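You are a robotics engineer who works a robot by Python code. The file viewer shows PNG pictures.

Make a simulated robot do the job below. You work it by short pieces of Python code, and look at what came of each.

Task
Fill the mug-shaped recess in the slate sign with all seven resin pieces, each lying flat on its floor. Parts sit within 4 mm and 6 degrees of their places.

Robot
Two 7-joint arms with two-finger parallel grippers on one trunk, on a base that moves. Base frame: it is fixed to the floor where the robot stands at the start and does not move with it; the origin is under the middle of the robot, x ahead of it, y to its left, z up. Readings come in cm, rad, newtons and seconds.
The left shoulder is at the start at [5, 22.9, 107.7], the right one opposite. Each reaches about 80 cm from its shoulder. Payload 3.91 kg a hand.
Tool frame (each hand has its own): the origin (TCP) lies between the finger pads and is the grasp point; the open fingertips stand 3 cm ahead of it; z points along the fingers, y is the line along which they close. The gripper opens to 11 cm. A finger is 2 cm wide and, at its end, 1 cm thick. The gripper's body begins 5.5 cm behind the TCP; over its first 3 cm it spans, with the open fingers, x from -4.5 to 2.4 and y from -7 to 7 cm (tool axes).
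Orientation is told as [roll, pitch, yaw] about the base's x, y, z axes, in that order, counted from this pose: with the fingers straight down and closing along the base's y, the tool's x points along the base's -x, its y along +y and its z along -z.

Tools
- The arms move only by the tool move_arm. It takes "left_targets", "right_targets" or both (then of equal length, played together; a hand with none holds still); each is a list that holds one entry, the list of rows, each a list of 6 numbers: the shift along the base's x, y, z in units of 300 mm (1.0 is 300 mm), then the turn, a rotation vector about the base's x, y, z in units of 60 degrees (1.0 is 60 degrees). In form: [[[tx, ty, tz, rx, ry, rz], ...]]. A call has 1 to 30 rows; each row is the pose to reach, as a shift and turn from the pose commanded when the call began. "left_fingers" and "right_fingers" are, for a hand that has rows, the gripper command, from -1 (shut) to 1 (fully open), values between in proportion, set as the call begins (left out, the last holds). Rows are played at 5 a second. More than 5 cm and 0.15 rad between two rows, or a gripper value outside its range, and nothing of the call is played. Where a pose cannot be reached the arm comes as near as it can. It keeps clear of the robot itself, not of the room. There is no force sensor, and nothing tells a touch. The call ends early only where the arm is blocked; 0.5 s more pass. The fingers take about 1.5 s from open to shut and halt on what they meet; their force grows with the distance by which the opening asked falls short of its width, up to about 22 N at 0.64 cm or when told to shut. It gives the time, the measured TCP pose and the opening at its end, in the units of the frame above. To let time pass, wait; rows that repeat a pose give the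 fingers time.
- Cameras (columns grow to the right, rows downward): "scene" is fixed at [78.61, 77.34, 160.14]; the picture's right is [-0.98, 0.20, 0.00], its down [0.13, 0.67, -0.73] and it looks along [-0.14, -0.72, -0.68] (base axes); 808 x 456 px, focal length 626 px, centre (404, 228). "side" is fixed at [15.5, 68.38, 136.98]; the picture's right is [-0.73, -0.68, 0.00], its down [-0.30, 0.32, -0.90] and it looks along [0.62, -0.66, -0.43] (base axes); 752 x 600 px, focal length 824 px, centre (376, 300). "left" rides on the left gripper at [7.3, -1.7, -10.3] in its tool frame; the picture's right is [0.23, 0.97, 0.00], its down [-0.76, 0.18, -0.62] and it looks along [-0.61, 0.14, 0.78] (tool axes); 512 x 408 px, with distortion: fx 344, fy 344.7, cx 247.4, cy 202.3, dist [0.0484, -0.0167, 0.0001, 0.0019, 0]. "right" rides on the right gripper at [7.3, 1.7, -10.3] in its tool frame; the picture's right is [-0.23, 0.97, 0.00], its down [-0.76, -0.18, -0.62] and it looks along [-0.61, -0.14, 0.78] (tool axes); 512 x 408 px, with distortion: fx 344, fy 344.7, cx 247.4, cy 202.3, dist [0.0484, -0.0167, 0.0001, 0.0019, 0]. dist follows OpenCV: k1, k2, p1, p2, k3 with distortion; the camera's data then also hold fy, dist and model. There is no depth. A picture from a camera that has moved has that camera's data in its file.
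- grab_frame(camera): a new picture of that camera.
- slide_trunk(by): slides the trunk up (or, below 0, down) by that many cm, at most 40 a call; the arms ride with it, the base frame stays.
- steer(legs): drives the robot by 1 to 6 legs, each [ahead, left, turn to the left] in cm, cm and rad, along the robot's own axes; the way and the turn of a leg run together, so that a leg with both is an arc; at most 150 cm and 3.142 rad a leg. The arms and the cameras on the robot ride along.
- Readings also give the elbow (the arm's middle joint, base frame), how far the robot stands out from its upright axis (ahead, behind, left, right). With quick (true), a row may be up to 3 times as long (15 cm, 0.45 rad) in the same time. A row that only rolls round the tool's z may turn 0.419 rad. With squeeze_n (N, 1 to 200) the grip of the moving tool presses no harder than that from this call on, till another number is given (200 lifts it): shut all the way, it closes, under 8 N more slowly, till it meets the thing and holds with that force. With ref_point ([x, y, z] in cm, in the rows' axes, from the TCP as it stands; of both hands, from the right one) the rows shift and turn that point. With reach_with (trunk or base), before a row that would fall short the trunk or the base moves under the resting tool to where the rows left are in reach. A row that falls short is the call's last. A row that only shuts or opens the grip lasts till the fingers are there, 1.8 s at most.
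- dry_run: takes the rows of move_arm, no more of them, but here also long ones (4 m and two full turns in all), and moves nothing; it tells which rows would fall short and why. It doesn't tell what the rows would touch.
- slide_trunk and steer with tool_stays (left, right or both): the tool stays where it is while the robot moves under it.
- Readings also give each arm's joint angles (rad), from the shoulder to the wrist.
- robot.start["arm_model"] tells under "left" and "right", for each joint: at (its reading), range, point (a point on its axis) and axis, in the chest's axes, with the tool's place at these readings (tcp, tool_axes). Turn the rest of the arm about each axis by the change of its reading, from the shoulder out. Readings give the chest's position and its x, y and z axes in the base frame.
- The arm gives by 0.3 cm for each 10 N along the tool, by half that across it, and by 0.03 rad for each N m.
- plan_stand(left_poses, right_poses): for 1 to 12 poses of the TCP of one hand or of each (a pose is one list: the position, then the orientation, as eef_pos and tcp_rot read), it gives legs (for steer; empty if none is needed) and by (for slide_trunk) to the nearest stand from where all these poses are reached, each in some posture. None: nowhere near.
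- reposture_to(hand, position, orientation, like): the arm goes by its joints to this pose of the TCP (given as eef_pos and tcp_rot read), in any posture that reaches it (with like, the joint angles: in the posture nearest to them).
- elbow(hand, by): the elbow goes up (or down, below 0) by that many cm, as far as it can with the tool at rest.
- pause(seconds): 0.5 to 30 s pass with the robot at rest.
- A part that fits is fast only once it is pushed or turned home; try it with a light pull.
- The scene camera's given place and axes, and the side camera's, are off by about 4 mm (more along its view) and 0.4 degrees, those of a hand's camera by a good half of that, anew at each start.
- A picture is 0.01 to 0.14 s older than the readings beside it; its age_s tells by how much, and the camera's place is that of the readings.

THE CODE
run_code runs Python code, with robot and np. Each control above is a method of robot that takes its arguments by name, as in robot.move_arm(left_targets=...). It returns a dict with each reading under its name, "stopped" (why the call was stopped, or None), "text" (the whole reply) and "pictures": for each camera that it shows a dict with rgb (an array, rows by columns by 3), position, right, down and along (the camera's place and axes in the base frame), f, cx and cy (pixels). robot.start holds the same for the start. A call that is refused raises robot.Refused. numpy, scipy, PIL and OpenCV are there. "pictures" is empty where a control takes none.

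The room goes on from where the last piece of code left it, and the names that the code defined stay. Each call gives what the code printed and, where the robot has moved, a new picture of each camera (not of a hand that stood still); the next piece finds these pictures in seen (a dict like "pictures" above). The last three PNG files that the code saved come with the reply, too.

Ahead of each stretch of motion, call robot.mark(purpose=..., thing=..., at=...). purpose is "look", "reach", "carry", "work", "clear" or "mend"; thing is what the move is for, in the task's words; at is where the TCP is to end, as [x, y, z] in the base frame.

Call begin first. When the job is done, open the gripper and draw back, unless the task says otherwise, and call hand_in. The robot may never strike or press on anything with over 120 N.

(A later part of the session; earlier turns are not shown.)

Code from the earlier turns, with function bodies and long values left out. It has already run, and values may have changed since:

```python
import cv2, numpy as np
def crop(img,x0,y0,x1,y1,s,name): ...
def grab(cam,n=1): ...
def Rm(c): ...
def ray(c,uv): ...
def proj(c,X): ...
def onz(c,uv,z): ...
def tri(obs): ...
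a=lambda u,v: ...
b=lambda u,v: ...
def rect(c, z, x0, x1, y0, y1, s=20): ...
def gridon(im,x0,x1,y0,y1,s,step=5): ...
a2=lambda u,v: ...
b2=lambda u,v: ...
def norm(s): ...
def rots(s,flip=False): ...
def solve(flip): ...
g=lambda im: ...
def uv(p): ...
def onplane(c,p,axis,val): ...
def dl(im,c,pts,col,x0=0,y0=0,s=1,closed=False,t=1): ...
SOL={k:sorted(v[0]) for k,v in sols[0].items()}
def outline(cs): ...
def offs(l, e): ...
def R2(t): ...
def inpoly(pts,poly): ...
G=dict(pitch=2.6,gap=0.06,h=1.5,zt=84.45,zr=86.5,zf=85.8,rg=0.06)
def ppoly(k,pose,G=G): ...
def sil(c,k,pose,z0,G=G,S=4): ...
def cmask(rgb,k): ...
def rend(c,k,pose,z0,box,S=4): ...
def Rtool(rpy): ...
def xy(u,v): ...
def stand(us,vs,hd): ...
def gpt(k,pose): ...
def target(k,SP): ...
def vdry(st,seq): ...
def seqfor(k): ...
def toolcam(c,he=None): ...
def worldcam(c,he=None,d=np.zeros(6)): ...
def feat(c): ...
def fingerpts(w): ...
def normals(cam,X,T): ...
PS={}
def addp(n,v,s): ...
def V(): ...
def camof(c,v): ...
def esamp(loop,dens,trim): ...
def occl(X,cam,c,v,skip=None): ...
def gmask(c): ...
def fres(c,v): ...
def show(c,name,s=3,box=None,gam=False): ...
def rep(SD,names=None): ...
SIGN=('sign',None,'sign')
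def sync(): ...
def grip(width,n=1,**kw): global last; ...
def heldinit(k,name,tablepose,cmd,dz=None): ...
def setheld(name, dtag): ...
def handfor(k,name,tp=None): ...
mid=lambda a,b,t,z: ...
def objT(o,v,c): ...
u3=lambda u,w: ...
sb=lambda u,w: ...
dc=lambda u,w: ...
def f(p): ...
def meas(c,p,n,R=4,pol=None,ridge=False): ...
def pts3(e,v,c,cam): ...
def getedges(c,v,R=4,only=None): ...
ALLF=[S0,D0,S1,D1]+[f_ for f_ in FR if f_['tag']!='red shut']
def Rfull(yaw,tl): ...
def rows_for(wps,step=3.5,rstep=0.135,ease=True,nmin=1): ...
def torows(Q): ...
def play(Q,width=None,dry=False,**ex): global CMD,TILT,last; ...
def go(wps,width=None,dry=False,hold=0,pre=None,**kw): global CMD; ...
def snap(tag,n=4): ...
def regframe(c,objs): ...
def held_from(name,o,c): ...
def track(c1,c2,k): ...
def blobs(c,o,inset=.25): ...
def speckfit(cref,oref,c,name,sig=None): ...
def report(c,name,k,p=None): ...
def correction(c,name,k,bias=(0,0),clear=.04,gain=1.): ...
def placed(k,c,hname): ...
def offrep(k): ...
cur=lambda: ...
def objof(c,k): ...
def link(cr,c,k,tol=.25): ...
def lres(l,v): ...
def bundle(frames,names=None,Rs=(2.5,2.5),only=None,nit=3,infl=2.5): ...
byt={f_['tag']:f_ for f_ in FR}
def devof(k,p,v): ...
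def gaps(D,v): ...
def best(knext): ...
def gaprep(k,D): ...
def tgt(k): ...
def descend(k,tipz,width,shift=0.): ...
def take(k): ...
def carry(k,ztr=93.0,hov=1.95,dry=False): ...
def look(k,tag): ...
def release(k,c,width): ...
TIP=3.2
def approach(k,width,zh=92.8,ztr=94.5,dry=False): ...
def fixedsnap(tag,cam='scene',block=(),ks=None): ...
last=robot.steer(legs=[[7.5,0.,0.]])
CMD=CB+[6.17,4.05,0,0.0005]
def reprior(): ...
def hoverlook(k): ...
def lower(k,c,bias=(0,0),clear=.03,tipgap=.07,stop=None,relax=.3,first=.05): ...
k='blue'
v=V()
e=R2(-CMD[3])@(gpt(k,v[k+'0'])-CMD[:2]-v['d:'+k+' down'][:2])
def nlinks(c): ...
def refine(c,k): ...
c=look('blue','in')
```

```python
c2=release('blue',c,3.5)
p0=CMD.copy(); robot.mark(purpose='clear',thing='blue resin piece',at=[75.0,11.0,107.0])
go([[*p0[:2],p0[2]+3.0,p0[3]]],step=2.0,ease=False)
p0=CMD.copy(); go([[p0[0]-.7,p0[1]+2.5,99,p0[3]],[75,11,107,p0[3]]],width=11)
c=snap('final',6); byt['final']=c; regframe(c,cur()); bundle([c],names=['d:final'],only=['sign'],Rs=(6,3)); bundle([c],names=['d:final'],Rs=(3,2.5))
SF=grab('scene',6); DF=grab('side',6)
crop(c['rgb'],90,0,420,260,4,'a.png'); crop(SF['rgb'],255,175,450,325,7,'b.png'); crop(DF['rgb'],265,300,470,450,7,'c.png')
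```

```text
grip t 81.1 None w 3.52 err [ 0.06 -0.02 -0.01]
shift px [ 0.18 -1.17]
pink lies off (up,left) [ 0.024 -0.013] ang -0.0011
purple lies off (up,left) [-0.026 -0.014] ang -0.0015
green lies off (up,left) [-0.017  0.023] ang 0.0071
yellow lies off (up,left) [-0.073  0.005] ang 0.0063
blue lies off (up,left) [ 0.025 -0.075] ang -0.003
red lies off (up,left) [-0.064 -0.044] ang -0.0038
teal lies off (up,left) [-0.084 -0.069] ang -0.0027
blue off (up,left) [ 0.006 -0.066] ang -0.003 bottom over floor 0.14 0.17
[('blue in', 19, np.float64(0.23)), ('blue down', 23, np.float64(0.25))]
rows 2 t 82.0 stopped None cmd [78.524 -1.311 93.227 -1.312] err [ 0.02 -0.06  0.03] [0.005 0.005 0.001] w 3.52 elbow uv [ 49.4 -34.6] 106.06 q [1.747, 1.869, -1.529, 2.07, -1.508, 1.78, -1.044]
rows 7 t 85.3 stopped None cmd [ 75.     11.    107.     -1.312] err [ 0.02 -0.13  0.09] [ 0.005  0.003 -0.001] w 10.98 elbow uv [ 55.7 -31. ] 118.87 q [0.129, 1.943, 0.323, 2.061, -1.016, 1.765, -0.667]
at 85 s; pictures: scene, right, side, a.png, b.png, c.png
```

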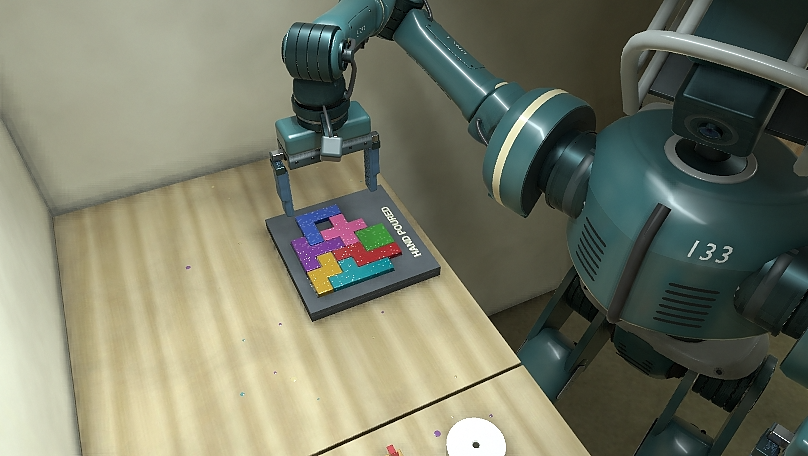

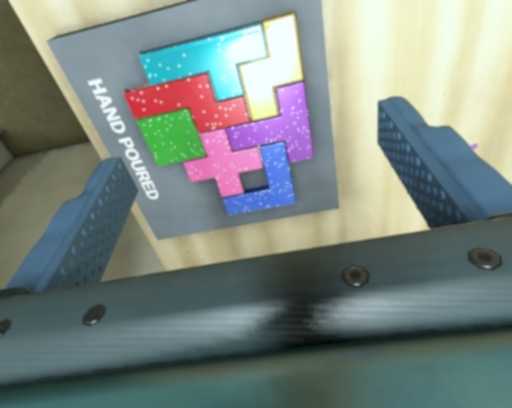

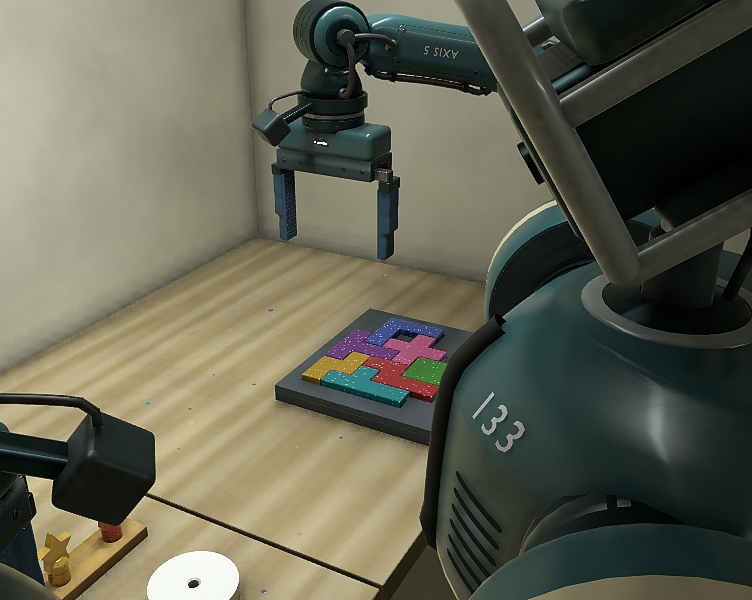

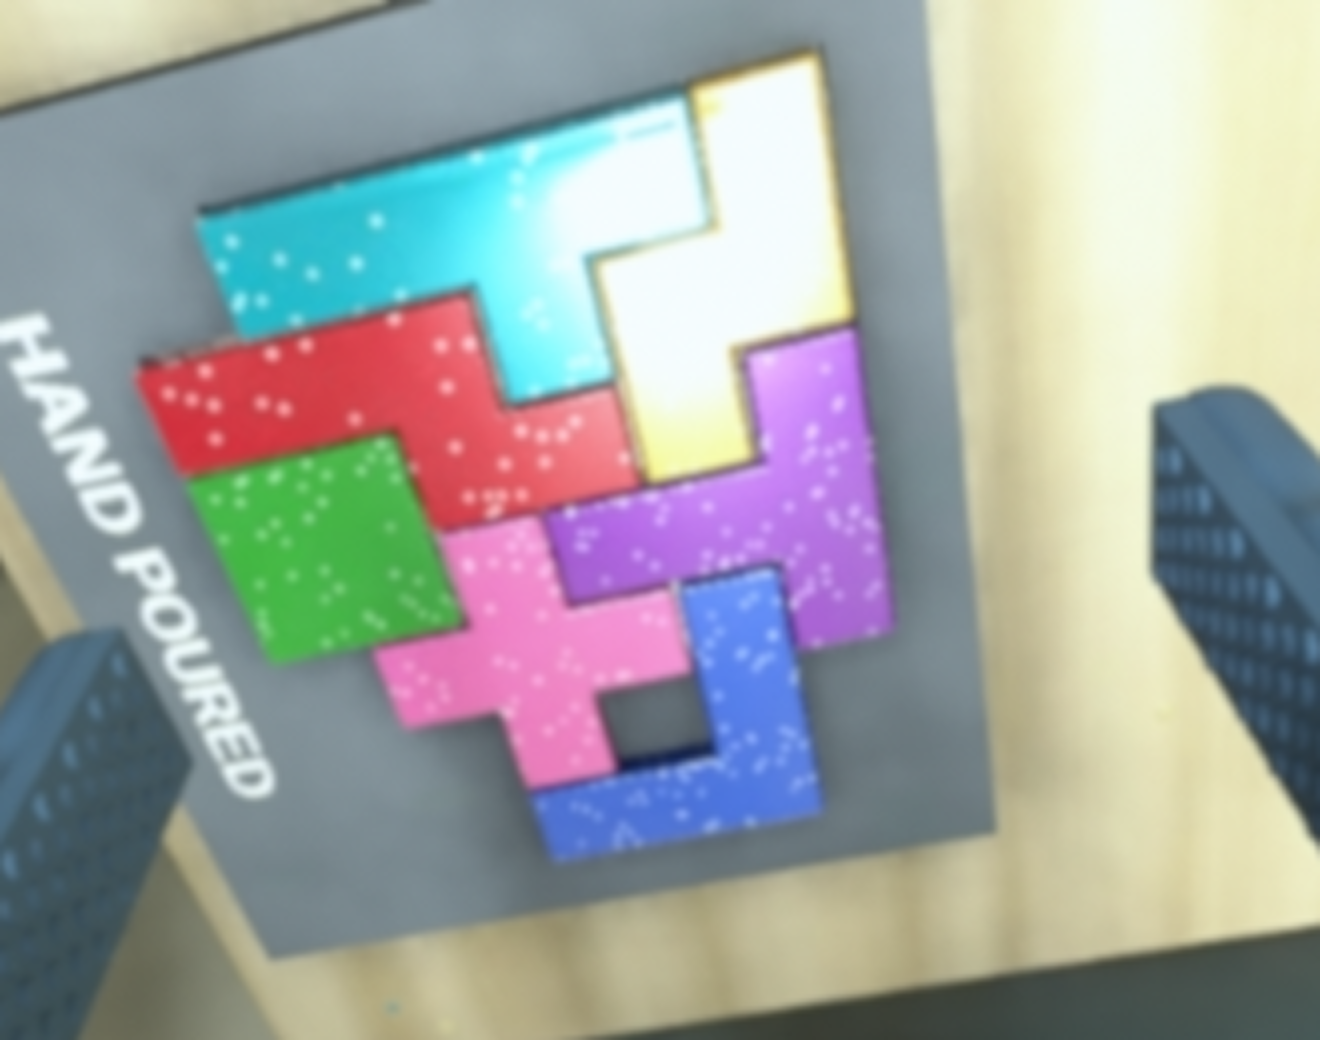

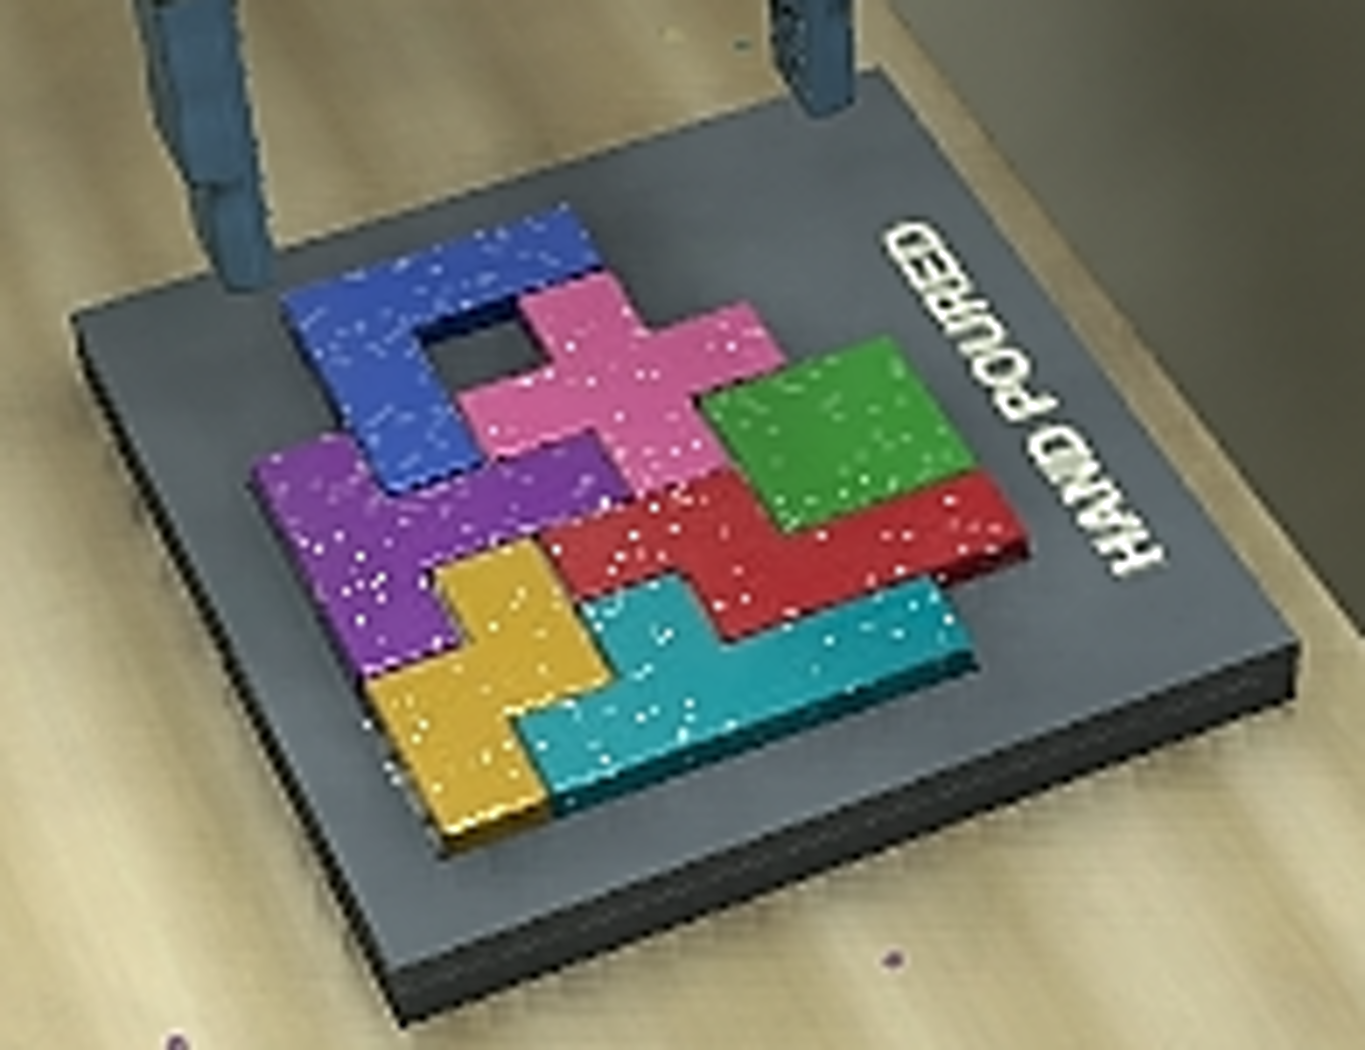

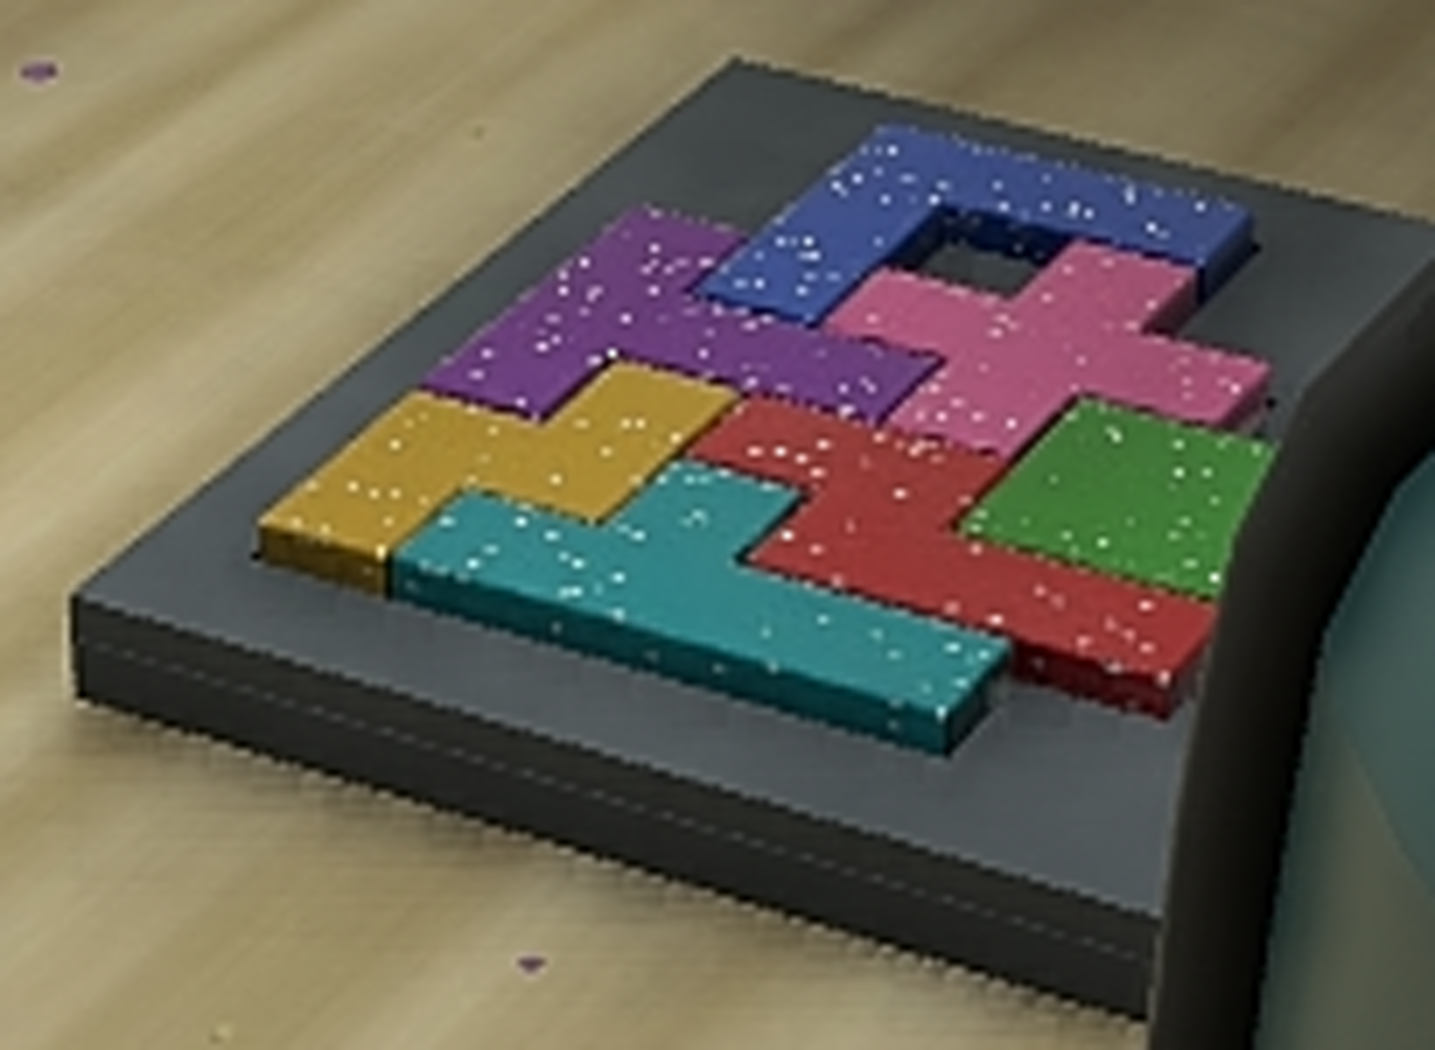

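```python
SF['tag']='sceneF';DF['tag']='sideF'; DF['block']=[[(470,320),(445,355),(432,420),(425,600),(752,600),(752,300)]]; SF['block']=[[(270,150),(380,130),(380,193),(364,193),(364,170),(296,180),(296,218),(280,218)]]
v=V(); zf=v['zt']+v['hs']-v['dep']; objs=[SIGN]
for k in SOL:
    p=v[k+'1']; addp(k+'E',[p[0],p[1],p[2],zf,0,0],[.5,.5,.1,.5,.1,.1]); objs.append(('free',k,k+'E'))
cF=byt['final']
for f_ in(SF,DF): regframe(f_,objs)
cF['objs']=objs
for k in SOL: link(byt[k+' down'],cF,k,.15)
SD=bundle([SF,DF,cF],names=[k+'E' for k in SOL],Rs=(3,2.5,2)); v=V()
for k in SOL:
    p=v[k+'E']; d=devof(k,p,v); print(k.ljust(7),'off mm',(d[:2]*10).round(1),'turn deg',np.degrees(d[2]).round(1),'height mm',round((p[3]-zf)*10,1),'+-',round(SD[k+'E'][3]*10,1),'tilt deg',np.degrees(np.hypot(p[4],p[5])).round(1))
PS['signX'][0]=PS['sign'][0].copy(); SF['objs']=[('sign',None,'signX')]+objs[1:]; bundle([SF],names=['signX'],only=['signX'],Rs=(3,2)); print('sign moved',(PS['signX'][0]-PS['sign'][0]).round(3))
```

```text
yellow  off mm [-0.7  0.7] turn deg 0.6 height mm 0.1 +- 0.5 tilt deg 0.9
purple  off mm [ 0.1 -0.5] turn deg -0.1 height mm -0.1 +- 0.5 tilt deg 0.9
teal    off mm [-0.6 -1.6] turn deg 0.3 height mm -0.4 +- 0.5 tilt deg 1.9
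blue    off mm [ 0.4 -0.7] turn deg -0.4 height mm 0.2 +- 0.6 tilt deg 0.6
red     off mm [-0.5 -0.3] turn deg -0.1 height mm 0.0 +- 0.4 tilt deg 0.1
pink    off mm [ 0.5 -0. ] turn deg -0.1 height mm 0.2 +- 0.4 tilt deg 0.2
green   off mm [0.1 0.3] turn deg 0.5 height mm 0.5 +- 0.9 tilt deg 0.2
sign moved [-0.004 -0.016 -0.   ]
at 85 s; pictures: none, as the robot has not moved
```

Request:
hand_in()

```text
Handed in.
```

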